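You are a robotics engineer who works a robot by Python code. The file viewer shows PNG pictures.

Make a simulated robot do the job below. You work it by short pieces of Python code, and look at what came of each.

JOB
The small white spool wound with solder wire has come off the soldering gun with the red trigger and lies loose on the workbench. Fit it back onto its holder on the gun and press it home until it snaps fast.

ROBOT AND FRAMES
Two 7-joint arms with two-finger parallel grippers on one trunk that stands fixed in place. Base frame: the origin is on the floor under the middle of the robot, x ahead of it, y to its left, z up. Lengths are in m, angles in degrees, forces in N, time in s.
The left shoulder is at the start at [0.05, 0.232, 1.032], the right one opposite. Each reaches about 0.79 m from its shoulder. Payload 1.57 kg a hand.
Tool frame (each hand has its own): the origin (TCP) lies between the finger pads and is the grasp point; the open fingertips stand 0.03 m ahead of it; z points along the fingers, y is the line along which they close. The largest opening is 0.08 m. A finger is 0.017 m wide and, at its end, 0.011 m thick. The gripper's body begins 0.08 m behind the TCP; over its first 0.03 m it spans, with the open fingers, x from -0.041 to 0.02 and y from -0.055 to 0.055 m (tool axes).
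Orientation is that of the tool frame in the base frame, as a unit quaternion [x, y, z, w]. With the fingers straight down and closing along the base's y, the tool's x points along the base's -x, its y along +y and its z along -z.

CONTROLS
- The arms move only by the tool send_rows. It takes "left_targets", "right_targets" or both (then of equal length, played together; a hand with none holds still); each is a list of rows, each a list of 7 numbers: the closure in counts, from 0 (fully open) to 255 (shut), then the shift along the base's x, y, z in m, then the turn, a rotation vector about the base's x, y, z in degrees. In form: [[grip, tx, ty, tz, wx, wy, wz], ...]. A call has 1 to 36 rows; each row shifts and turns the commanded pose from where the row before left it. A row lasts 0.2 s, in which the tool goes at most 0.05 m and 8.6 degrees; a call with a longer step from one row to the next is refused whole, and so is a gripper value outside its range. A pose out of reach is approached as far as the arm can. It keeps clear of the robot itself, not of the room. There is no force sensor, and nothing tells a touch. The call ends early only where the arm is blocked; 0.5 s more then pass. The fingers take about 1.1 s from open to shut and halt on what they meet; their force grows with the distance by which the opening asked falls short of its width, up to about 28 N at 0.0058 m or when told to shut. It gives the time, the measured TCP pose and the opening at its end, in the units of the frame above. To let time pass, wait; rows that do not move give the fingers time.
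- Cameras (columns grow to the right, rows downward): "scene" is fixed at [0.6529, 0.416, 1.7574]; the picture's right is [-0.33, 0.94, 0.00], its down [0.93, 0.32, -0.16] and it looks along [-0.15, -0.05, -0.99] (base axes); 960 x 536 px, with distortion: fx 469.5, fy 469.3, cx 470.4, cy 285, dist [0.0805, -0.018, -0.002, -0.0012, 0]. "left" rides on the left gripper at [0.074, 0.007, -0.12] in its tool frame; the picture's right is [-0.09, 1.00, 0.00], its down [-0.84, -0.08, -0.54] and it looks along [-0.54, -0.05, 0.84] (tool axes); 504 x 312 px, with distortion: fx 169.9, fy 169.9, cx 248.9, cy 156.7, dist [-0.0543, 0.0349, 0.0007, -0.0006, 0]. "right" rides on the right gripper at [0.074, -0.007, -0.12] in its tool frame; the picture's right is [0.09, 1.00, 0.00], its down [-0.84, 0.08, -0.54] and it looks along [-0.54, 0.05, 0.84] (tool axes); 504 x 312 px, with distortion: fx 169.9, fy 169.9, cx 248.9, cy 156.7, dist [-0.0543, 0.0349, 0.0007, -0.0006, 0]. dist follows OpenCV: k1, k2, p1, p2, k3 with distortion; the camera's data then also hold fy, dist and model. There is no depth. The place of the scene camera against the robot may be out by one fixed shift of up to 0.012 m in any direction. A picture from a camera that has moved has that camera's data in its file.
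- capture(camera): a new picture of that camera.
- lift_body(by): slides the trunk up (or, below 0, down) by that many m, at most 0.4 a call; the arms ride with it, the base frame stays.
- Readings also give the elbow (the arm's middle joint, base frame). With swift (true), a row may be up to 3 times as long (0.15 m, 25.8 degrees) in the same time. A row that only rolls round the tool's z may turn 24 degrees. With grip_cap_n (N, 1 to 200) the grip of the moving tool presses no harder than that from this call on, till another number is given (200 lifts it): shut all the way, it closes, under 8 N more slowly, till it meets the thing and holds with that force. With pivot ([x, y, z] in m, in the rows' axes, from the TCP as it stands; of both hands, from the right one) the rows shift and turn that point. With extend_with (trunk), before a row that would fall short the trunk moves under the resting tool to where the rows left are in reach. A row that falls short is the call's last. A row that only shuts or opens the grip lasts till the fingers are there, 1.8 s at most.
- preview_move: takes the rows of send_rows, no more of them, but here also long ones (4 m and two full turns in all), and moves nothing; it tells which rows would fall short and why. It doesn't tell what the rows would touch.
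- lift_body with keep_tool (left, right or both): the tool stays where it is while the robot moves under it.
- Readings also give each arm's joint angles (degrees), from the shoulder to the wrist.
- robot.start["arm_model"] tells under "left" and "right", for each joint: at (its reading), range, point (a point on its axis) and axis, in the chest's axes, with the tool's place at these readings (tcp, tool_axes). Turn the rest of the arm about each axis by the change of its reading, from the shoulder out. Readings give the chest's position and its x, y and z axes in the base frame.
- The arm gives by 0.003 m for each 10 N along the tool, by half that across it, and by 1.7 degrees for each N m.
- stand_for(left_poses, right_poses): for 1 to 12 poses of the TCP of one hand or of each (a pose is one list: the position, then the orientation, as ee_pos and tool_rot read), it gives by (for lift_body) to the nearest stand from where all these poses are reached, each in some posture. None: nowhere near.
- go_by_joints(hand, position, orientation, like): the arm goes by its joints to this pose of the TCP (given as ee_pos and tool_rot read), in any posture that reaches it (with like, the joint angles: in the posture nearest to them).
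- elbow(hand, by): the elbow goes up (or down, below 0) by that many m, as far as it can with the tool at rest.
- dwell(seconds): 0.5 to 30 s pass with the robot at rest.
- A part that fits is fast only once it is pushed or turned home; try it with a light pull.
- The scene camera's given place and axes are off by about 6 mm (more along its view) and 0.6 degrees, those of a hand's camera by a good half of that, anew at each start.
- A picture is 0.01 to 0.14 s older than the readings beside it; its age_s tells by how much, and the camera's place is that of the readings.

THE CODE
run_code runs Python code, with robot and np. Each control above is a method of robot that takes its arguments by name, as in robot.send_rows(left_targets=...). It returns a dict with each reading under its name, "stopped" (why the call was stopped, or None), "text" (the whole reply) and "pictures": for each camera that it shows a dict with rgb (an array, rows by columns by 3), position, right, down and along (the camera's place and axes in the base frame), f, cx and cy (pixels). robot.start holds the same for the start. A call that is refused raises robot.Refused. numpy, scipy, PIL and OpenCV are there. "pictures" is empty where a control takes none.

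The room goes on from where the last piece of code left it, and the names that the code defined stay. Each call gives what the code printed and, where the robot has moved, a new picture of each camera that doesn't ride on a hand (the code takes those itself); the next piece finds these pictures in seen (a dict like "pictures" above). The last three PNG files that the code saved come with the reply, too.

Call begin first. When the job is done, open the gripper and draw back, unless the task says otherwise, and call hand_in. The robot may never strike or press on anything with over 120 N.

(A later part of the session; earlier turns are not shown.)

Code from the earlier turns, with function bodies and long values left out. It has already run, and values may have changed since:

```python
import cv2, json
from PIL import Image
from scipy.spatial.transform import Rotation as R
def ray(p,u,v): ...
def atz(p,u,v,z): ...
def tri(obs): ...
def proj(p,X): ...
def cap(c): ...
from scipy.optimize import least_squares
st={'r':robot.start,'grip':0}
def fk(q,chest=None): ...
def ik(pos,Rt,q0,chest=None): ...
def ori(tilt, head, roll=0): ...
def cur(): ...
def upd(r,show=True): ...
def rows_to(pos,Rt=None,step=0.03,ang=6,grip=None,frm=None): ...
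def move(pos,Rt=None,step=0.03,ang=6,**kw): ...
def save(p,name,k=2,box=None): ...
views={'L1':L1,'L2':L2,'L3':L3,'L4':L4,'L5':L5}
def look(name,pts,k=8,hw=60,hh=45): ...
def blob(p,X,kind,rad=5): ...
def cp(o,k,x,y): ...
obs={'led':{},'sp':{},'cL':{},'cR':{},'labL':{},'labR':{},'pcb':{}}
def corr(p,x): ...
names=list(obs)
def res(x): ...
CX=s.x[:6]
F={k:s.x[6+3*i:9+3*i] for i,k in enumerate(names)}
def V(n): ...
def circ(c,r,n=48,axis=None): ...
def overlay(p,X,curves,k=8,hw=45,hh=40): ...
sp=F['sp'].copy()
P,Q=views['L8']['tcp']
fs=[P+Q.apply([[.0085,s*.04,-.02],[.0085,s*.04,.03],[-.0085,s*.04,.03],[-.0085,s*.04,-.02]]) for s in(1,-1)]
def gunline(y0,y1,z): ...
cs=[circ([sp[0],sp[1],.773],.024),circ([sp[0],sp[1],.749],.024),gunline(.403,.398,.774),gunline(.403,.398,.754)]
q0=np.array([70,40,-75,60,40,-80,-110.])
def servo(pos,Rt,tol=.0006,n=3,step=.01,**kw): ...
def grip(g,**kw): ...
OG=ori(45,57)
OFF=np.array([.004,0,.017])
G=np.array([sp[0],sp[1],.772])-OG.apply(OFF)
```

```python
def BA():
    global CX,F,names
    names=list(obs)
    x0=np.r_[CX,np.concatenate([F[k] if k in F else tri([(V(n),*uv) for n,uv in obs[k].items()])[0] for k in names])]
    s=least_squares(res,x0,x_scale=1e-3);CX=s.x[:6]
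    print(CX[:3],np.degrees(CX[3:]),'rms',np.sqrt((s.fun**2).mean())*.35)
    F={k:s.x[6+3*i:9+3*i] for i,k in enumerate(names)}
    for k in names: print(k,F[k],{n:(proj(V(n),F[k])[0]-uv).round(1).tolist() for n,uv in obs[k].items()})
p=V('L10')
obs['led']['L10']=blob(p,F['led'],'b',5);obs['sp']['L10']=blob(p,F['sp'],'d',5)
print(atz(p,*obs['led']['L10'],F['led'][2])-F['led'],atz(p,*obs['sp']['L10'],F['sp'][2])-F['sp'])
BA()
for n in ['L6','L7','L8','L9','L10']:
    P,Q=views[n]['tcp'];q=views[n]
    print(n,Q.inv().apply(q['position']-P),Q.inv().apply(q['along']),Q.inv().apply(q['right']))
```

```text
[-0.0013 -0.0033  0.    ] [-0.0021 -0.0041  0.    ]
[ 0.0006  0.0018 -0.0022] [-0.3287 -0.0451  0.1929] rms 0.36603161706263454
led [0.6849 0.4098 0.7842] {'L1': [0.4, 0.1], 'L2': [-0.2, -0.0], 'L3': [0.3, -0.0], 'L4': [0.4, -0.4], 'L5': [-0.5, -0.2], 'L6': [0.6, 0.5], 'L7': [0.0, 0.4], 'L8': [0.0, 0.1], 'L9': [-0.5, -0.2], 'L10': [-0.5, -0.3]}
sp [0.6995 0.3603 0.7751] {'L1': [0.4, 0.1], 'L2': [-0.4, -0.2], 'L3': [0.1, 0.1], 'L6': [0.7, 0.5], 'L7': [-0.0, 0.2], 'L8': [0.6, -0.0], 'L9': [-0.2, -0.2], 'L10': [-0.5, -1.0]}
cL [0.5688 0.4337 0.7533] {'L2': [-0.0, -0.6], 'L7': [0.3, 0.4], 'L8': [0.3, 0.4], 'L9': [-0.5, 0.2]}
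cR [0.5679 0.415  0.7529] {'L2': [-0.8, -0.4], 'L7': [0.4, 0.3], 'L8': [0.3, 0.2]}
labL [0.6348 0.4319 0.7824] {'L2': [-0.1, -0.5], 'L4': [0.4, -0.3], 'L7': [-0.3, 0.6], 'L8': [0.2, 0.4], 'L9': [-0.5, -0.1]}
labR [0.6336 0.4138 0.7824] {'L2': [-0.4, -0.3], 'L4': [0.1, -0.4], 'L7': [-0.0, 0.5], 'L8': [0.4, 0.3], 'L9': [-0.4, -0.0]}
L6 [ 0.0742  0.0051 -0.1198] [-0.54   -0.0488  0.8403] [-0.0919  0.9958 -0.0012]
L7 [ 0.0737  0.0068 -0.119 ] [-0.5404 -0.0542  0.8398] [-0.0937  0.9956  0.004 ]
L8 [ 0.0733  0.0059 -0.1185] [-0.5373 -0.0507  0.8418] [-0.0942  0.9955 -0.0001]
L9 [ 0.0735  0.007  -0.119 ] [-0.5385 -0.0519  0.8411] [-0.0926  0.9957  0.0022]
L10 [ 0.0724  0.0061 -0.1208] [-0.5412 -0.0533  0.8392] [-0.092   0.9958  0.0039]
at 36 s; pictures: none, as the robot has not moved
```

```python
PV={}
def V(n): 
    q=corr(views[n],CX)
    return corr(q,PV[n]) if n in PV else q
def BA():
    global CX,F,PV
    names=list(obs);vs=sorted({n for k in obs for n in obs[k]})
    m=6+3*len(names)
    def res(x):
        r=[x[:3]/.0025,x[3:6]/np.radians(.3)]
        cams={}
        for j,n in enumerate(vs):
            y=x[m+6*j:m+6*j+6];cams[n]=corr(corr(views[n],x),y);r+=[y[:3]/.0007,y[3:]/np.radians(.15)]
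        for i,k in enumerate(names):
            for n,uv in obs[k].items(): r.append((proj(cams[n],x[6+3*i:9+3*i])[0]-uv)/.25)
        return np.concatenate(r)
    x0=np.r_[CX,np.concatenate([F[k] if k in F else tri([(V(n),*uv) for n,uv in obs[k].items()])[0] for k in names]),np.zeros(6*len(vs))]
    s=least_squares(res,x0,x_scale=1e-3);CX=s.x[:6]
    sd=np.sqrt(np.diag(np.linalg.inv(s.jac.T@s.jac)))
    print(CX[:3],np.degrees(CX[3:]),sd[:3],'chi',np.sqrt((s.fun**2).sum()/(len(s.fun)-len(x0))))
    F={k:s.x[6+3*i:9+3*i] for i,k in enumerate(names)};PV={n:s.x[m+6*j:m+6*j+6] for j,n in enumerate(vs)}
    for i,k in enumerate(names): print(k,F[k],sd[6+3*i:9+3*i])
obs['pcb']={'L6':cp((194,84),10,815,248),'L8':cp((0,0),2.5,773,59),'L4':cp((237,84),8,582,235),'L7':cp((0,0),2.5,938,302)}
BA()
print({n:(v[:3]*1000).round(1) for n,v in PV.items()})
# nominal camera in tool frame
CT=np.mean([views[n]['tcp'][1].inv().apply(views[n]['position']-views[n]['tcp'][0]) for n in ['L6','L7','L8','L9','L10']],0);print(CT)
def toolcam():
    B=np.array([[-.093,.9957,0],[-.837,-.078,-.541],[-.539,-.0505,.841]]).T
    U,_,Vt=np.linalg.svd(B);B=U@Vt
    q=dict(views['L10']);q['position']=np.array([.074,.0068,-.12]);q['right'],q['down'],q['along']=B.T
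    return corr(q,CX)
TC=toolcam()
print('spool in tool',views['L10']['tcp'][1].inv().apply(F['sp']-views['L10']['tcp'][0]))
o,d=ray(TC,*obs['sp']['L10']);D=np.linalg.norm(F['sp']-V('L10')['position']);print(o+d*D)
ims=[]
for n,w in [('L7',.04),('L10',.0284)]:
    T=dict(TC);T['rgb']=views[n]['rgb']
    fs=[np.array([[.0085,s*w,-.02],[.0085,s*w,.03],[-.0085,s*w,.03],[-.0085,s*w,-.02]]) for s in(1,-1)]
    ims.append(overlay(T,[0,0,0],fs,8,70,35))
Image.fromarray(np.vstack(ims)).save('b.png')
```

```text
[ 0.0004  0.0015 -0.0021] [-0.4762  0.1996 -0.0304] [0.001  0.001  0.0013] chi 0.7747744882746688
led [0.685  0.4093 0.7837] [0.0008 0.0008 0.0012]
sp [0.6997 0.3598 0.7747] [0.0008 0.0009 0.0012]
cL [0.5687 0.4329 0.7525] [0.0009 0.001  0.0012]
cR [0.5676 0.4138 0.7526] [0.0009 0.001  0.0012]
labL [0.6349 0.4313 0.7817] [0.0008 0.0009 0.0012]
labR [0.6337 0.4131 0.7818] [0.0008 0.0009 0.0012]
pcb [0.748  0.3334 0.762 ] [0.0012 0.001  0.0015]
{'L1': array([ 0.2,  0. , -0. ]), 'L10': array([-0.5, -0.4,  0.3]), 'L2': array([-0.1, -0.3,  0.3]), 'L3': array([0.1, 0.1, 0.1]), 'L4': array([ 0.2, -0.2,  0. ]), 'L5': array([-0.5, -0.1,  0. ]), 'L6': array([ 0.4,  0.4, -0.4]), 'L7': array([0. , 0.7, 0.3]), 'L8': array([ 0.4,  0. , -0.3]), 'L9': array([-0.3, -0.1, -0.5])}
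[ 0.0734  0.0062 -0.1194]
spool in tool [-0.0203  0.0018  0.036 ]
[-0.0189  0.0037  0.0364]
at 36 s; pictures: b.png
```

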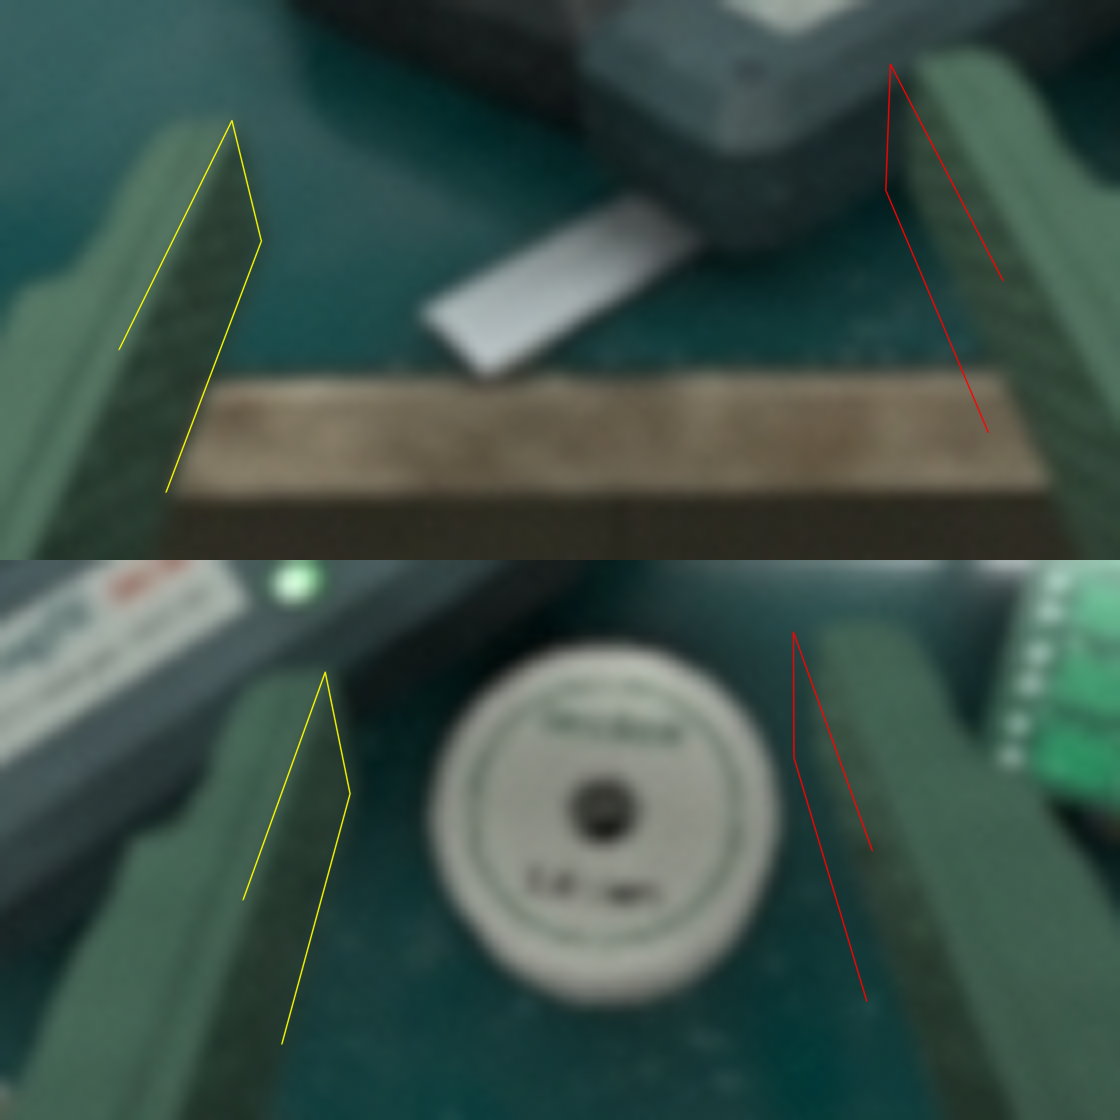

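```python
TIPUV=proj(TC,[0,0,.03])[0]+[1.55,-.2]
def nomcam():
    B=np.array([[-.093,.9957,0],[-.837,-.078,-.541],[-.539,-.0505,.841]]).T
    U,_,Vt=np.linalg.svd(B);B=U@Vt
    q=dict(views['L10']);q['position']=np.array([.074,.0068,-.12]);q['right'],q['down'],q['along']=B.T
    return q
NC=nomcam()
def BA():
    global CX,F,PV,TC
    names=list(obs);vs=sorted({n for k in obs for n in obs[k]})
    m=6+3*len(names)
    def res(x):
        r=[x[:3]/.0025,x[3:6]/np.radians(.3),(proj(corr(NC,x),[0,0,.03])[0]-TIPUV)/[.5,.9]]
        cams={}
        for j,n in enumerate(vs):
            y=x[m+6*j:m+6*j+6];cams[n]=corr(corr(views[n],x),y);r+=[y[:3]/.0007,y[3:]/np.radians(.15)]
        for i,k in enumerate(names):
            for n,uv in obs[k].items(): r.append((proj(cams[n],x[6+3*i:9+3*i])[0]-uv)/.25)
        return np.concatenate(r)
    x0=np.r_[CX,np.concatenate([F[k] if k in F else tri([(V(n),*uv) for n,uv in obs[k].items()])[0] for k in names]),np.zeros(6*len(vs))]
    s=least_squares(res,x0,x_scale=1e-3);CX=s.x[:6]
    sd=np.sqrt(np.diag(np.linalg.inv(s.jac.T@s.jac)))
    print(CX[:3],np.degrees(CX[3:]),sd[:3],'chi',np.sqrt((s.fun**2).sum()/(len(s.fun)-len(x0))))
    F={k:s.x[6+3*i:9+3*i] for i,k in enumerate(names)};PV={n:s.x[m+6*j:m+6*j+6] for j,n in enumerate(vs)}
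    for i,k in enumerate(names): print(k,F[k],sd[6+3*i:9+3*i])
    TC=corr(NC,CX)
BA()
def spool_in_tool(n,uv):
    o,d=ray(TC,*uv);D=np.linalg.norm(F['sp']-V(n)['position']);return o+d*D
x=spool_in_tool('L10',obs['sp']['L10']);print('in tool',x)
OFF=np.array([.003,0,.016])
d=OG.apply(x-OFF)+[0,0,-.001];print('to go',d)
def rel(d,w=(0,0,0),step=.005,**kw):
    d=np.array(d,float);w=np.array(w,float);n=int(max(1,np.ceil(np.linalg.norm(d)/step),np.ceil(np.linalg.norm(w)/4)))
    r=robot.send_rows(left_targets=[[int(st['grip'])]+[float(a) for a in np.r_[d,w]/n]]*n,**kw)
    upd(r)
    if r['stopped']: print(r['text'])
    return r
rel([d[0],d[1],-.012])
look('L11',[F['sp']],k=8)
uv=blob(V('L11'),F['sp'],'d',5);obs['sp']['L11']=uv;obs['led']['L11']=blob(V('L11'),F['led'],'b',5)
x=spool_in_tool('L11',uv);print('in tool',x,'to go',OG.apply(x-OFF))
```

```text
[-0.0007  0.0017 -0.0018] [-0.4834  0.2011  0.0353] [0.0007 0.0008 0.0013] chi 0.7890785501411284
led [0.6846 0.4102 0.7835] [0.0007 0.0006 0.001 ]
sp [0.6992 0.3608 0.7744] [0.0007 0.0006 0.0011]
cL [0.5684 0.434  0.7523] [0.0008 0.0007 0.0011]
cR [0.5673 0.4149 0.7523] [0.0008 0.0007 0.0011]
labL [0.6346 0.4324 0.7815] [0.0007 0.0006 0.001 ]
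labR [0.6334 0.4141 0.7816] [0.0007 0.0006 0.001 ]
pcb [0.7476 0.3343 0.7617] [0.0011 0.0008 0.0013]
in tool [-0.0192  0.0025  0.0367]
to go [ 0.0015 -0.0023 -0.0313]
t 37.1 stop None pos [0.6923 0.3489 0.8029] w 0.0569 q [86.9, 17.8, -88.8, 37.7, 43.6, -79.0, -97.6] chest z 0.9784
L11 crop origin 189 102 k 8
in tool [-0.0103  0.0004  0.03  ] to go [ 0.0006  0.0002 -0.0193]
at 38 s; pictures: scene, L11.png
```

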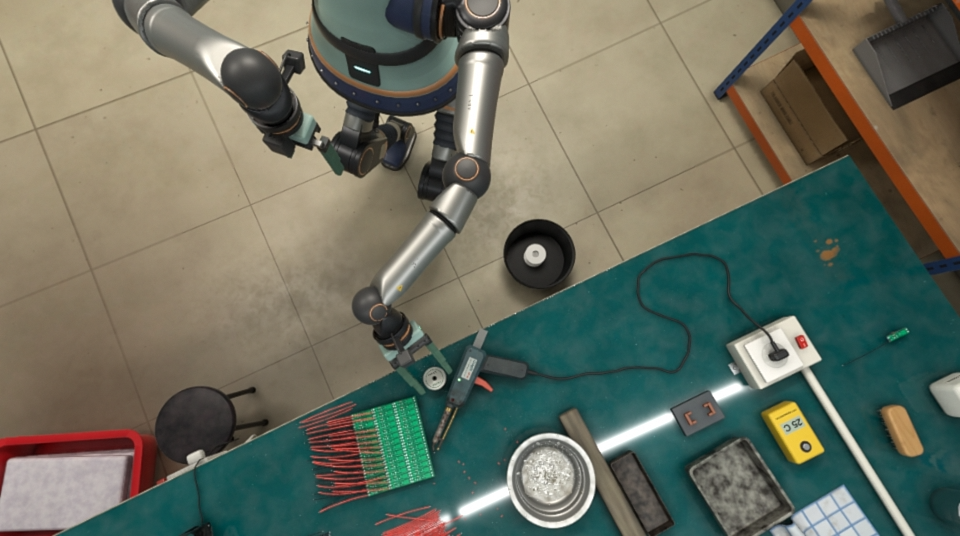

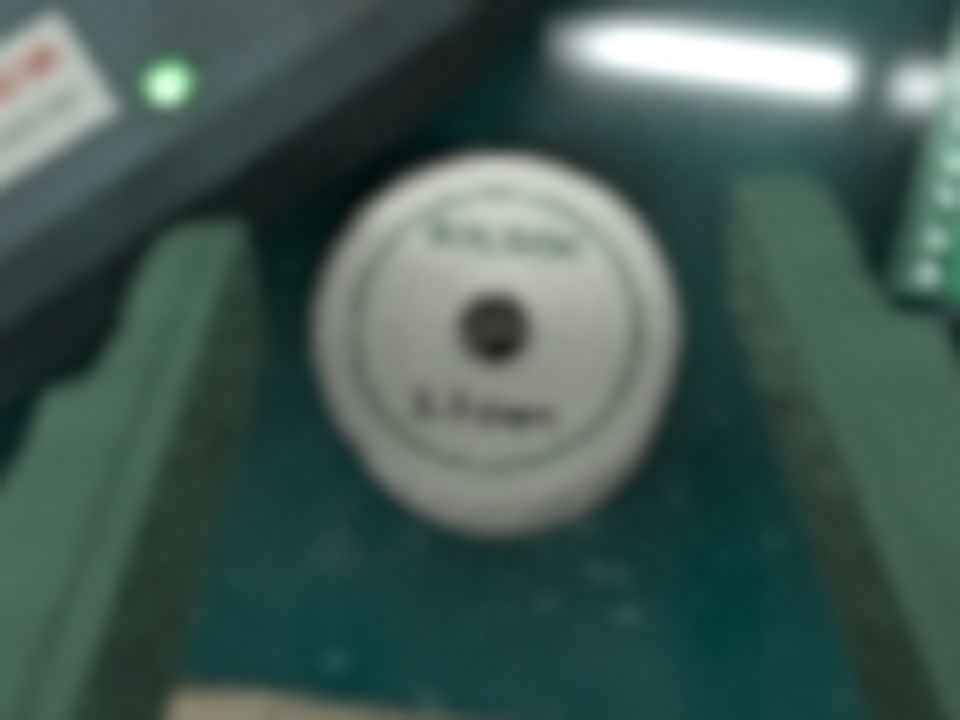

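```python
rel([.0004,0,-.0195])
look('L12',[F['sp']],k=8)
uv=blob(V('L12'),F['sp'],'d',5);obs['sp']['L12']=uv;obs['led']['L12']=blob(V('L12'),F['led'],'b',5)
x=spool_in_tool('L12',uv);print('in tool',x,'to go',OG.apply(x-OFF))
grip(255,grip_cap_n=22)
look('L13',[F['sp']],k=8)
uv=blob(V('L13'),F['sp'],'d',5);print(uv,spool_in_tool('L13',uv),st['r']['left_gripper_width'])
```

```text
t 38.8 stop None pos [0.6938 0.3463 0.7805] w 0.0569 q [84.9, 16.7, -88.9, 35.7, 42.9, -77.0, -96.7] chest z 0.9784
L12 crop origin 188 94 k 8
in tool [ 0.0039 -0.0011  0.017 ] to go [-0.0001  0.0018 -0.0001]
t 40.3 stop None pos [0.6937 0.3461 0.7802] w 0.0446 q [84.9, 16.7, -88.9, 35.7, 42.9, -77.0, -96.7] chest z 0.9784
L13 crop origin 188 94 k 8
(np.float64(249.81900162635142), np.float64(137.0876923336558)) [0.0038 0.0009 0.0172] 0.0446
at 41 s; pictures: scene, L12.png, L13.png
```

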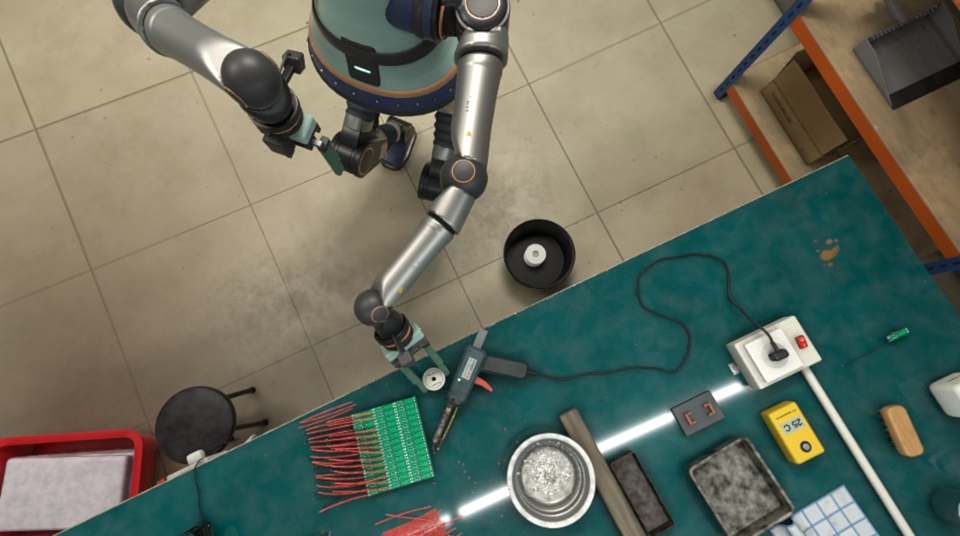

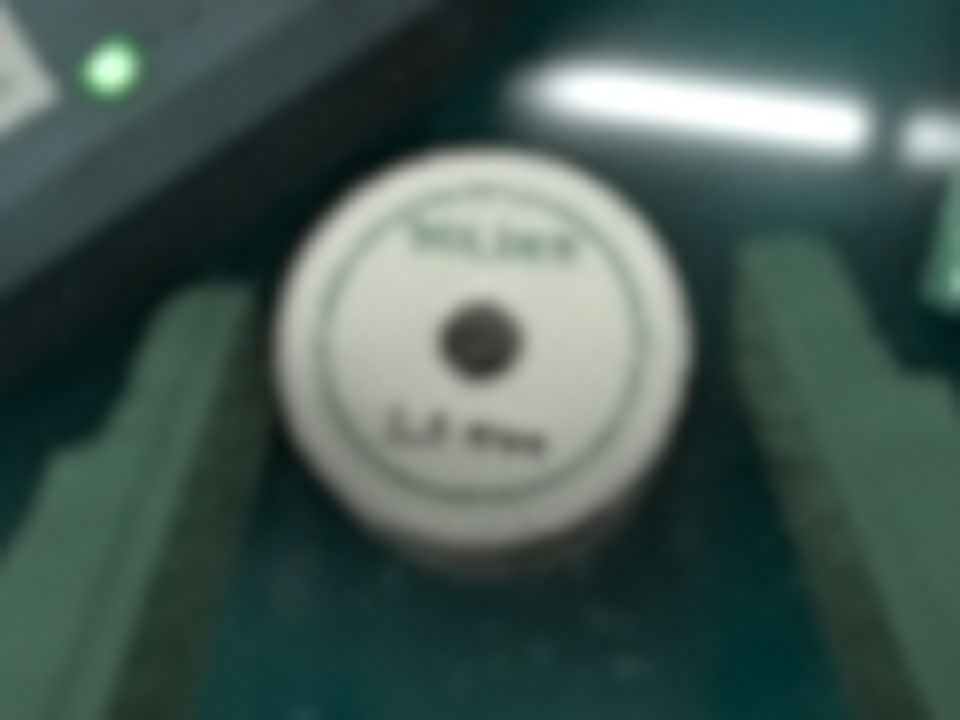

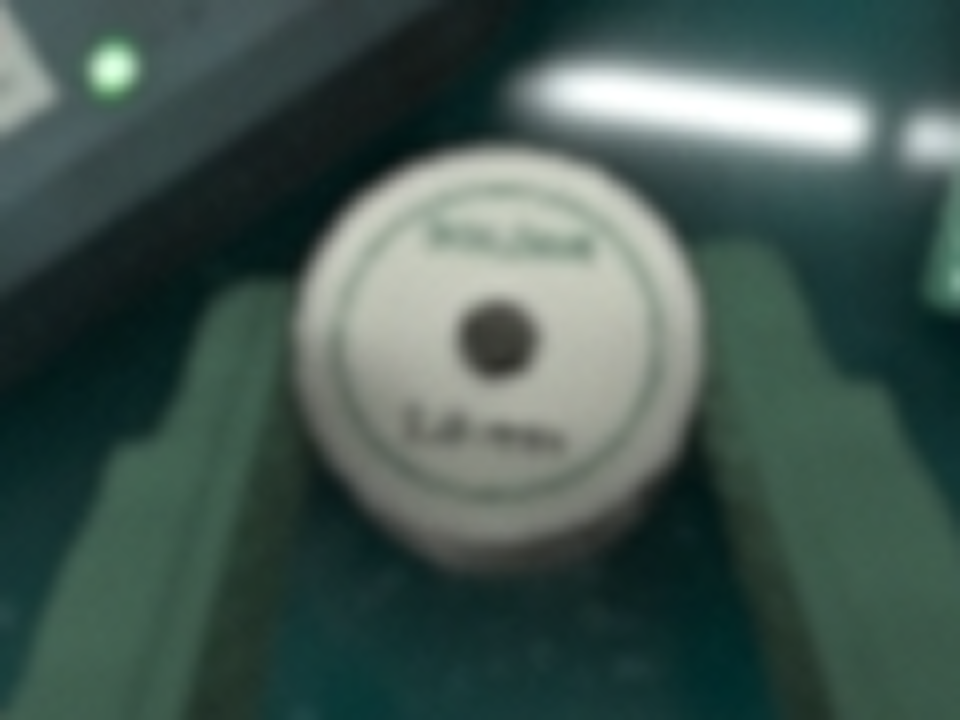

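```python
UVH=uv
rel([0,-.002,.012]);rel([0,0,.038],step=.01)
P,Q=cur()
look('L14',[P+Q.apply([.004,0,.017])],k=8)
T=dict(TC);T['rgb']=views['L14']['rgb']
print(blob(T,[.004,.001,.017],'d',5),UVH)
OP=ori(45,0)
tgt=np.array([.579,.424,.83])-OP.apply([.004,0,.017])
print(robot.preview_move(left_targets=[[float(x) for x in r] for r in rows_to(tgt,OP,.015,4)]+[[255,0,0,-.05,0,0,0]])['text'])
```

```text
t 41.7 stop None pos [0.6939 0.3458 0.7949] w 0.0446 q [86.0, 16.7, -88.4, 36.0, 43.1, -78.1, -97.6] chest z 0.9784
t 43.1 stop None pos [0.6928 0.3453 0.8329] w 0.0446 q [89.5, 17.3, -87.1, 37.2, 43.6, -81.5, -100.0] chest z 0.9784
L14 crop origin 189 95 k 8
(np.float64(248.8923162031197), np.float64(136.24001128549426)) (np.float64(249.81900162635142), np.float64(137.0876923336558))
every row is in reach
at 44 s; pictures: scene, L14.png
```

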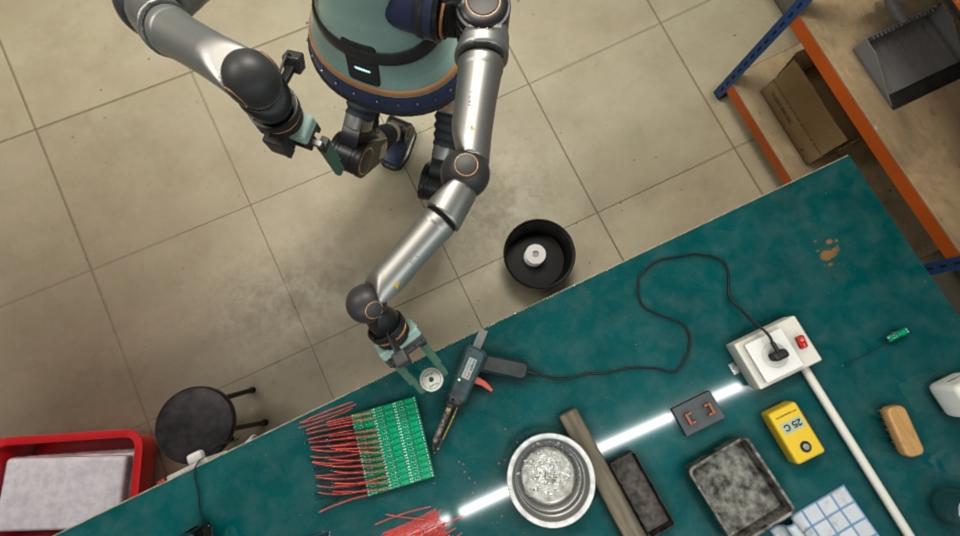

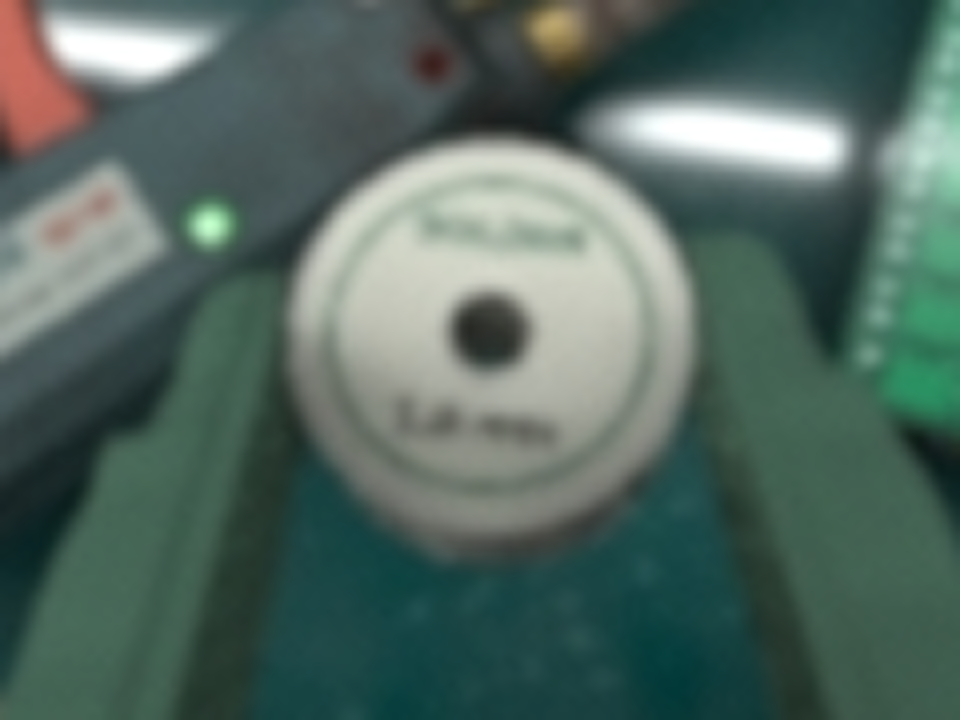

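```python
move(tgt+[.02,0,.005],ori(45,10),step=.012,ang=3)
move(tgt,OP,step=.008,ang=3)
look('L15',[[.60,.424,.79]],k=8,hw=70,hh=55)
T=dict(TC);T['rgb']=views['L15']['rgb']
print(blob(T,[.004,.001,.017],'d',5))
p=V('L15');print(atz(p,*blob(p,F['led'],'b',5),F['led'][2])-F['led'],proj(p,[F['labL'],F['labR']]))
```

```text
t 47.3 stop None pos [0.583  0.4228 0.844 ] w 0.0448 q [88.0, 69.4, -85.3, 94.8, 60.5, -57.6, -136.7] chest z 0.9821
t 48.5 stop None pos [0.5656 0.426  0.839 ] w 0.0448 q [86.6, 75.3, -84.7, 96.6, 70.3, -50.8, -152.3] chest z 0.9821
L15 crop origin 181 79 k 8
(np.float64(250.2247558509803), np.float64(135.59792034267224))
[ 0.0012 -0.001   0.    ] [[242.8685 108.2397]
 [257.3302 107.7853]]
at 49 s; pictures: scene, L15.png
```

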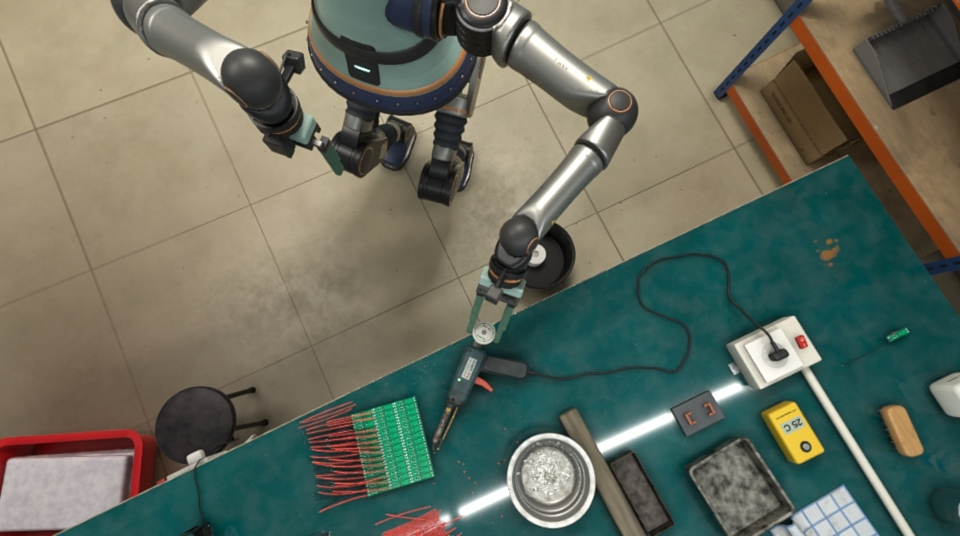

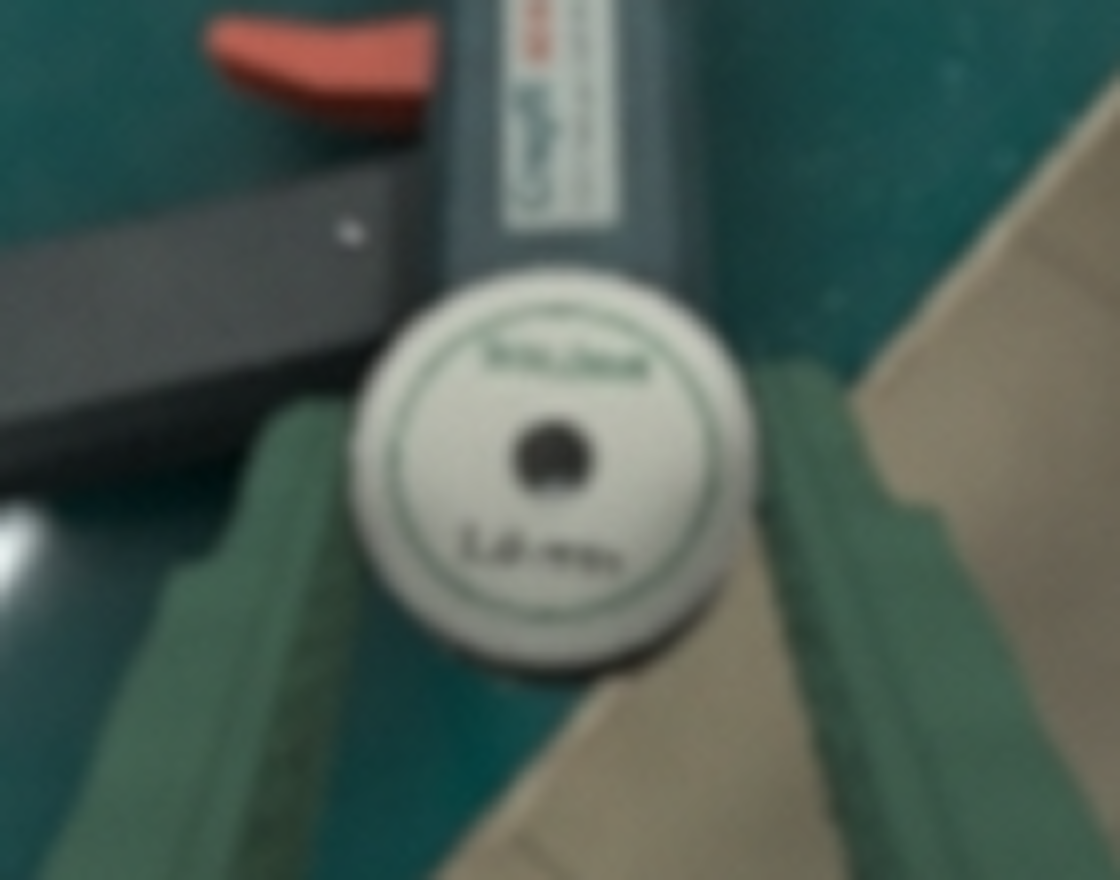

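```python
def rcur():
    r=st['r'];return np.array(r['right_ee_pos']),R.from_quat(r['right_tool_rot'])
OR=ori(86,55,180)
def rrows(pos,Rt,step=.025,ang=6): return [[255]+[float(x) for x in r[1:]] for r in rows_to(pos,Rt,step,ang,frm=rcur())]
rows=rrows([.47,.22,.86],OR)
print(len(rows),robot.preview_move(right_targets=rows+[[255,.04,.08,-.025,0,0,0]])['text'])
print(rcur()[0],st['r']['right_joint angles'])
```

```text
17 right hand would fall short: row 15, 16, 17, 18 (row 15: joint 5 at its end (1 is at the shoulder); short by 0.011 m and 4.0 degrees; another posture of the arm reaches the last pose; with extend_with the robot looks for a place from which the rows are in reach)
[0.4078 0.0452 1.0065] [116.4, -1.7, -79.0, 65.0, -69.2, 109.3, -107.1]
at 49 s; pictures: scene
```

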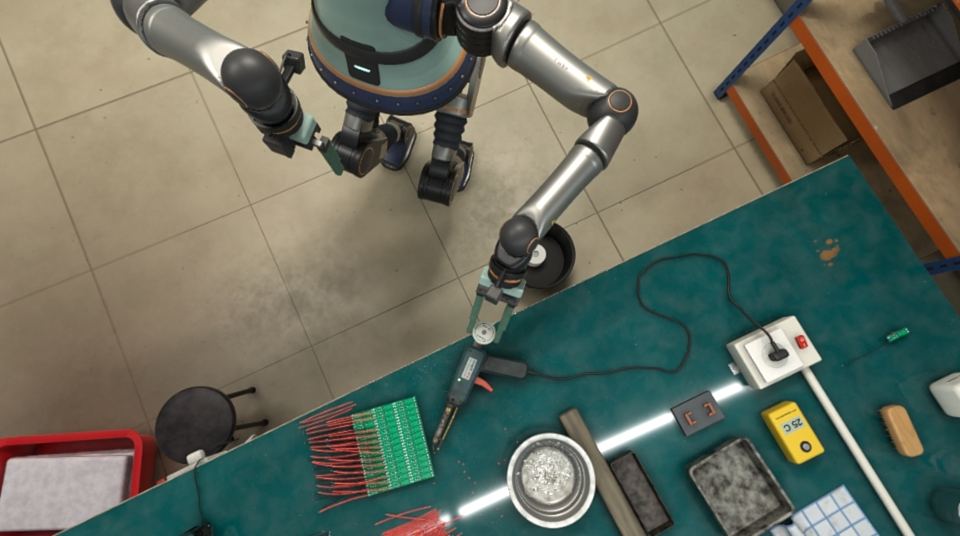

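```python
def rshow(): print('R',rcur()[0],st['r']['right_joint angles'],st['r']['right_elbow'],st['r']['stopped'])
upd(robot.send_rows(right_targets=[[255,0,0,0,0,0,0]]))
upd(robot.go_by_joints(hand='right',position=[.42,.10,.88],orientation=[float(x) for x in OR.as_quat()]));rshow()
rows=rrows([.505,.285,.838],OR,.02)
print(robot.preview_move(right_targets=rows)['text'])
```

```text
t 50.7 stop None pos [0.5657 0.4258 0.8387] w 0.0448 q [86.6, 75.2, -84.7, 96.6, 70.2, -50.8, -152.2] chest z 0.9821
t 55.2 stop None pos [0.5657 0.4258 0.8387] w 0.0448 q [87.5, 75.2, -85.9, 96.6, 70.3, -50.5, -152.0] chest z 0.9823
R [0.4205 0.1003 0.8803] [77.7, 28.5, -96.8, 123.6, -14.7, -41.3, 91.8] [0.3119, -0.3541, 0.9233] None
every row is in reach
at 55 s; pictures: scene
```

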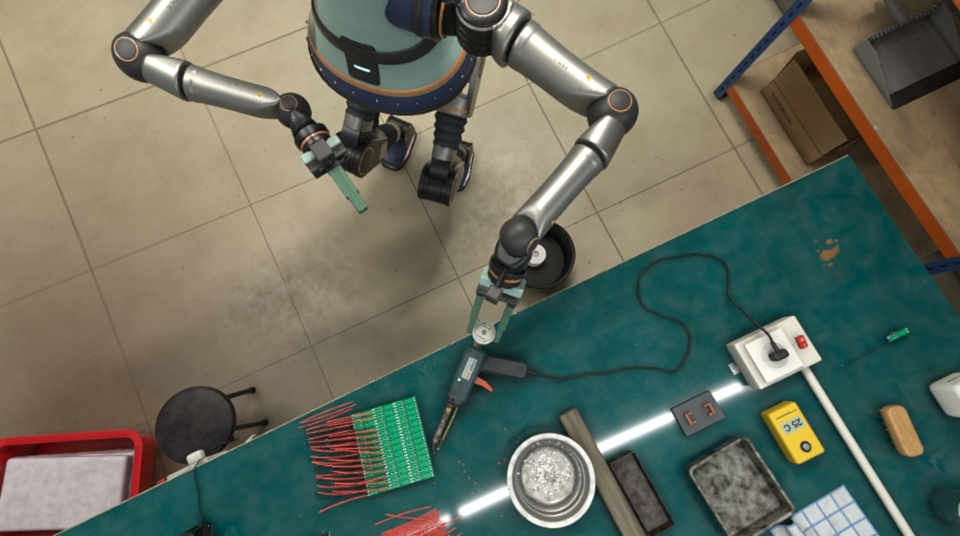

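```python
upd(robot.send_rows(right_targets=rows));rshow()
upd(robot.dwell(seconds=.5))
def side(name=None,k=10,X=(.60,.424,.775),hw=60,hh=40):
    p=cap('right');u,v=proj(p,X)[0].round().astype(int)
    pad=cv2.copyMakeBorder(p['rgb'],200,200,200,200,cv2.BORDER_CONSTANT)
    im=cv2.resize(pad[v-hh+200:v+hh+200,u-hw+200:u+hw+200],None,fx=k,fy=k,interpolation=cv2.INTER_CUBIC)[::-1,::-1]
    if name: Image.fromarray(im).save(name+'.png')
    return p,im
R1,_=side('s');Image.fromarray(R1['rgb'][::-1,::-1]).resize((1260,780),Image.BICUBIC).save('r.png');print(R1['position'])
```

```text
t 57.9 stop None pos [0.5658 0.4257 0.8389] w 0.0448 q [87.8, 75.2, -85.7, 96.6, 70.5, -50.9, -152.2] chest z 0.9796
R [0.5053 0.2851 0.8382] [71.6, -9.8, -93.4, 70.0, -21.0, -26.2, 96.5] [0.3219, -0.1597, 0.8879] None
t 58.4 stop None pos [0.5657 0.4258 0.8387] w 0.0448 q [87.7, 75.2, -85.8, 96.6, 70.5, -50.8, -152.2] chest z 0.9796
[0.4377 0.1803 0.7733]
at 58 s; pictures: scene, s.png, r.png
```

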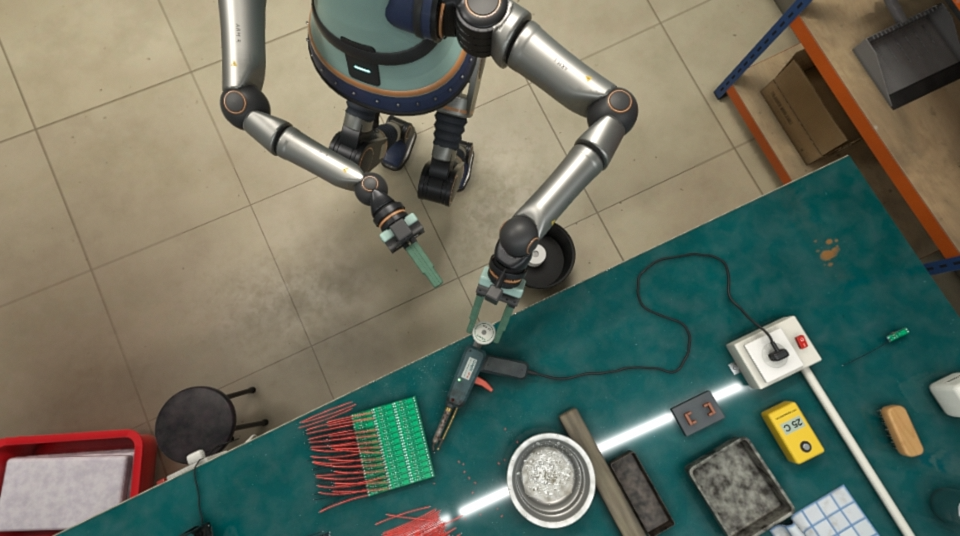

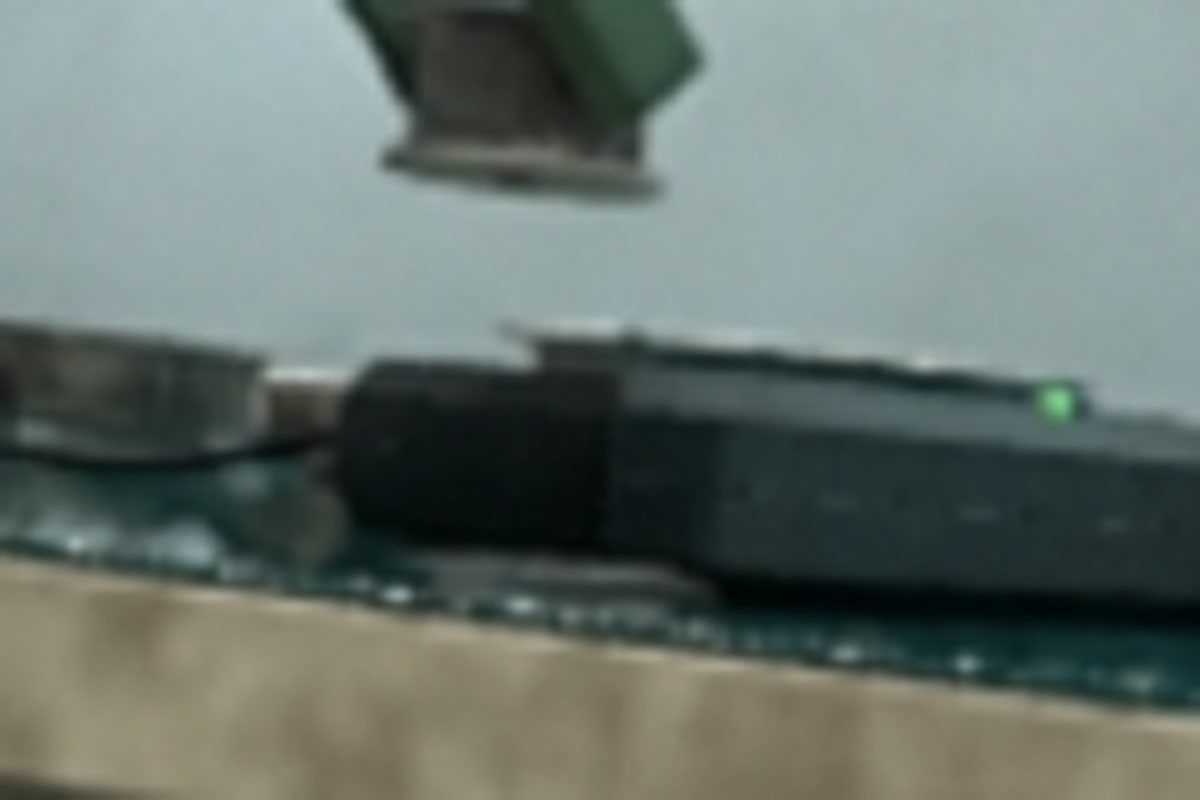

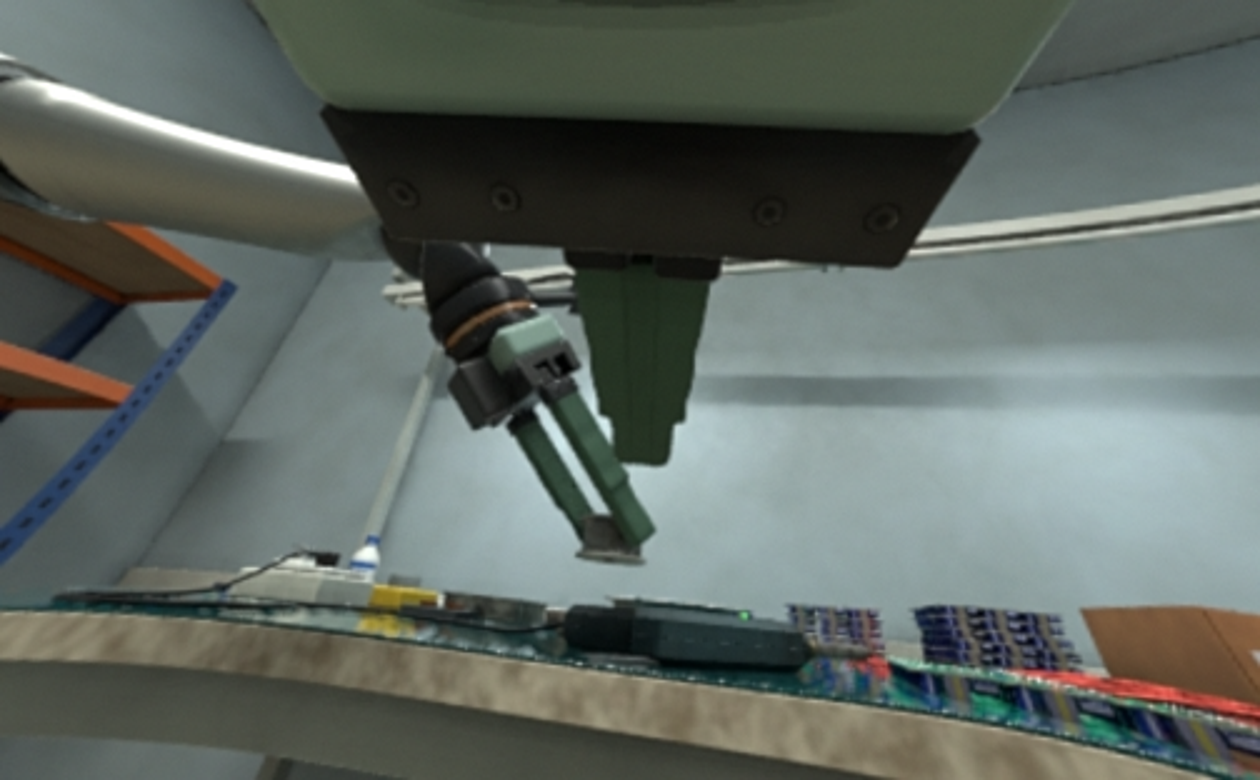

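```python
from scipy.ndimage import map_coordinates
def edge_pt(g,a,n,L=4):
    t=np.linspace(-L,L,81);pts=a[None]+t[:,None]*n[None]
    v=map_coordinates(g,[pts[:,1],pts[:,0]],order=3);d=np.gradient(v);i=np.argmax(np.abs(d))
    w=np.clip(np.abs(d)-.5*np.abs(d[i]),0,None)*(np.sign(d)==np.sign(d[i]))*(np.abs(t-t[i])<2)
    return a+n*(w*t).sum()/w.sum()
def label_off(p):
    g=cv2.GaussianBlur(p['rgb'].astype(float).mean(2),(0,0),.5)
    a,b=F['labL'],F['labR'];ex=np.array([a[1]-b[1],b[0]-a[0],0]);ex/=np.linalg.norm(ex);ey=np.array([-ex[1],ex[0],0])
    def off(X,e):
        uv=proj(p,X)[0];n=proj(p,X+e*.001)[0]-uv;n/=np.linalg.norm(n)
        return (atz(p,*edge_pt(g,uv,n),X[2])-X)@e
    dx=np.mean([off(a+(b-a)*t,ex) for t in(.3,.5,.7)])
    dy=np.mean([off(c+ex*t,ey) for c in(a,b) for t in(.003,.005,.007)])
    return ex*dx+ey*dy
REF=np.mean([label_off(V(n)) for n in['L8','L9']],0);print('ref',REF,[label_off(V(n)) for n in['L8','L9','L4','L15']])
END=(F['cL']+F['cR'])/2;EX=np.array([1,-.05,0]);EX/=np.linalg.norm(EX);EY=np.array([-EX[1],EX[0],0])
def measure(name):
    look(name,[[.60,.424,.78]],k=8,hw=70,hh=55)
    p=V(name);T=dict(TC);T['rgb']=p['rgb']
    uv=blob(T,[.004,.001,.017],'d',6)
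    o,d=ray(p,*uv);X=o+d*np.linalg.norm(np.array([.0038,.0009,.0172])-TC['position'])
    lo_=label_off(p)-REF;le=atz(p,*blob(p,F['led'],'b',5),F['led'][2])-F['led']
    rl=X-lo_-END
    print('uv',np.round(uv,2),'spool top',X,'label off',lo_,'led off',le,'\n from strip end: along %.4f across %.4f up %.4f'%(rl@EX,rl@EY,rl[2]))
    return rl
measure('L16')
rel([0,-.001,-.043],step=.008)
measure('L17');side('s');
```

```text
ref [0.0003 0.0004 0.    ] [array([0.0003, 0.0004, 0.    ]), array([0.0003, 0.0004, 0.    ]), array([0.0003, 0.0006, 0.    ]), array([-0.005 , -0.0003, -0.    ])]
L16 crop origin 181 82 k 8
uv [250.21 135.6 ] spool top [0.5813 0.4243 0.8301] label off [-0.0053 -0.0006 -0.    ] led off [ 0.0014 -0.001   0.    ] 
 from strip end: along 0.0187 across 0.0013 up 0.0778
t 60.5 stop None pos [0.5658 0.4233 0.7955] w 0.0448 q [82.5, 74.7, -87.7, 96.3, 65.9, -44.6, -148.6] chest z 0.9796
L17 crop origin 178 67 k 8
uv [250.3 136.5] spool top [0.5804 0.4232 0.785 ] label off [ 0.0003 -0.0003  0.    ] led off [-0.0002 -0.0002  0.    ] 
 from strip end: along 0.0124 across -0.0003 up 0.0327
at 61 s; pictures: scene, L16.png, L17.png, s.png
```

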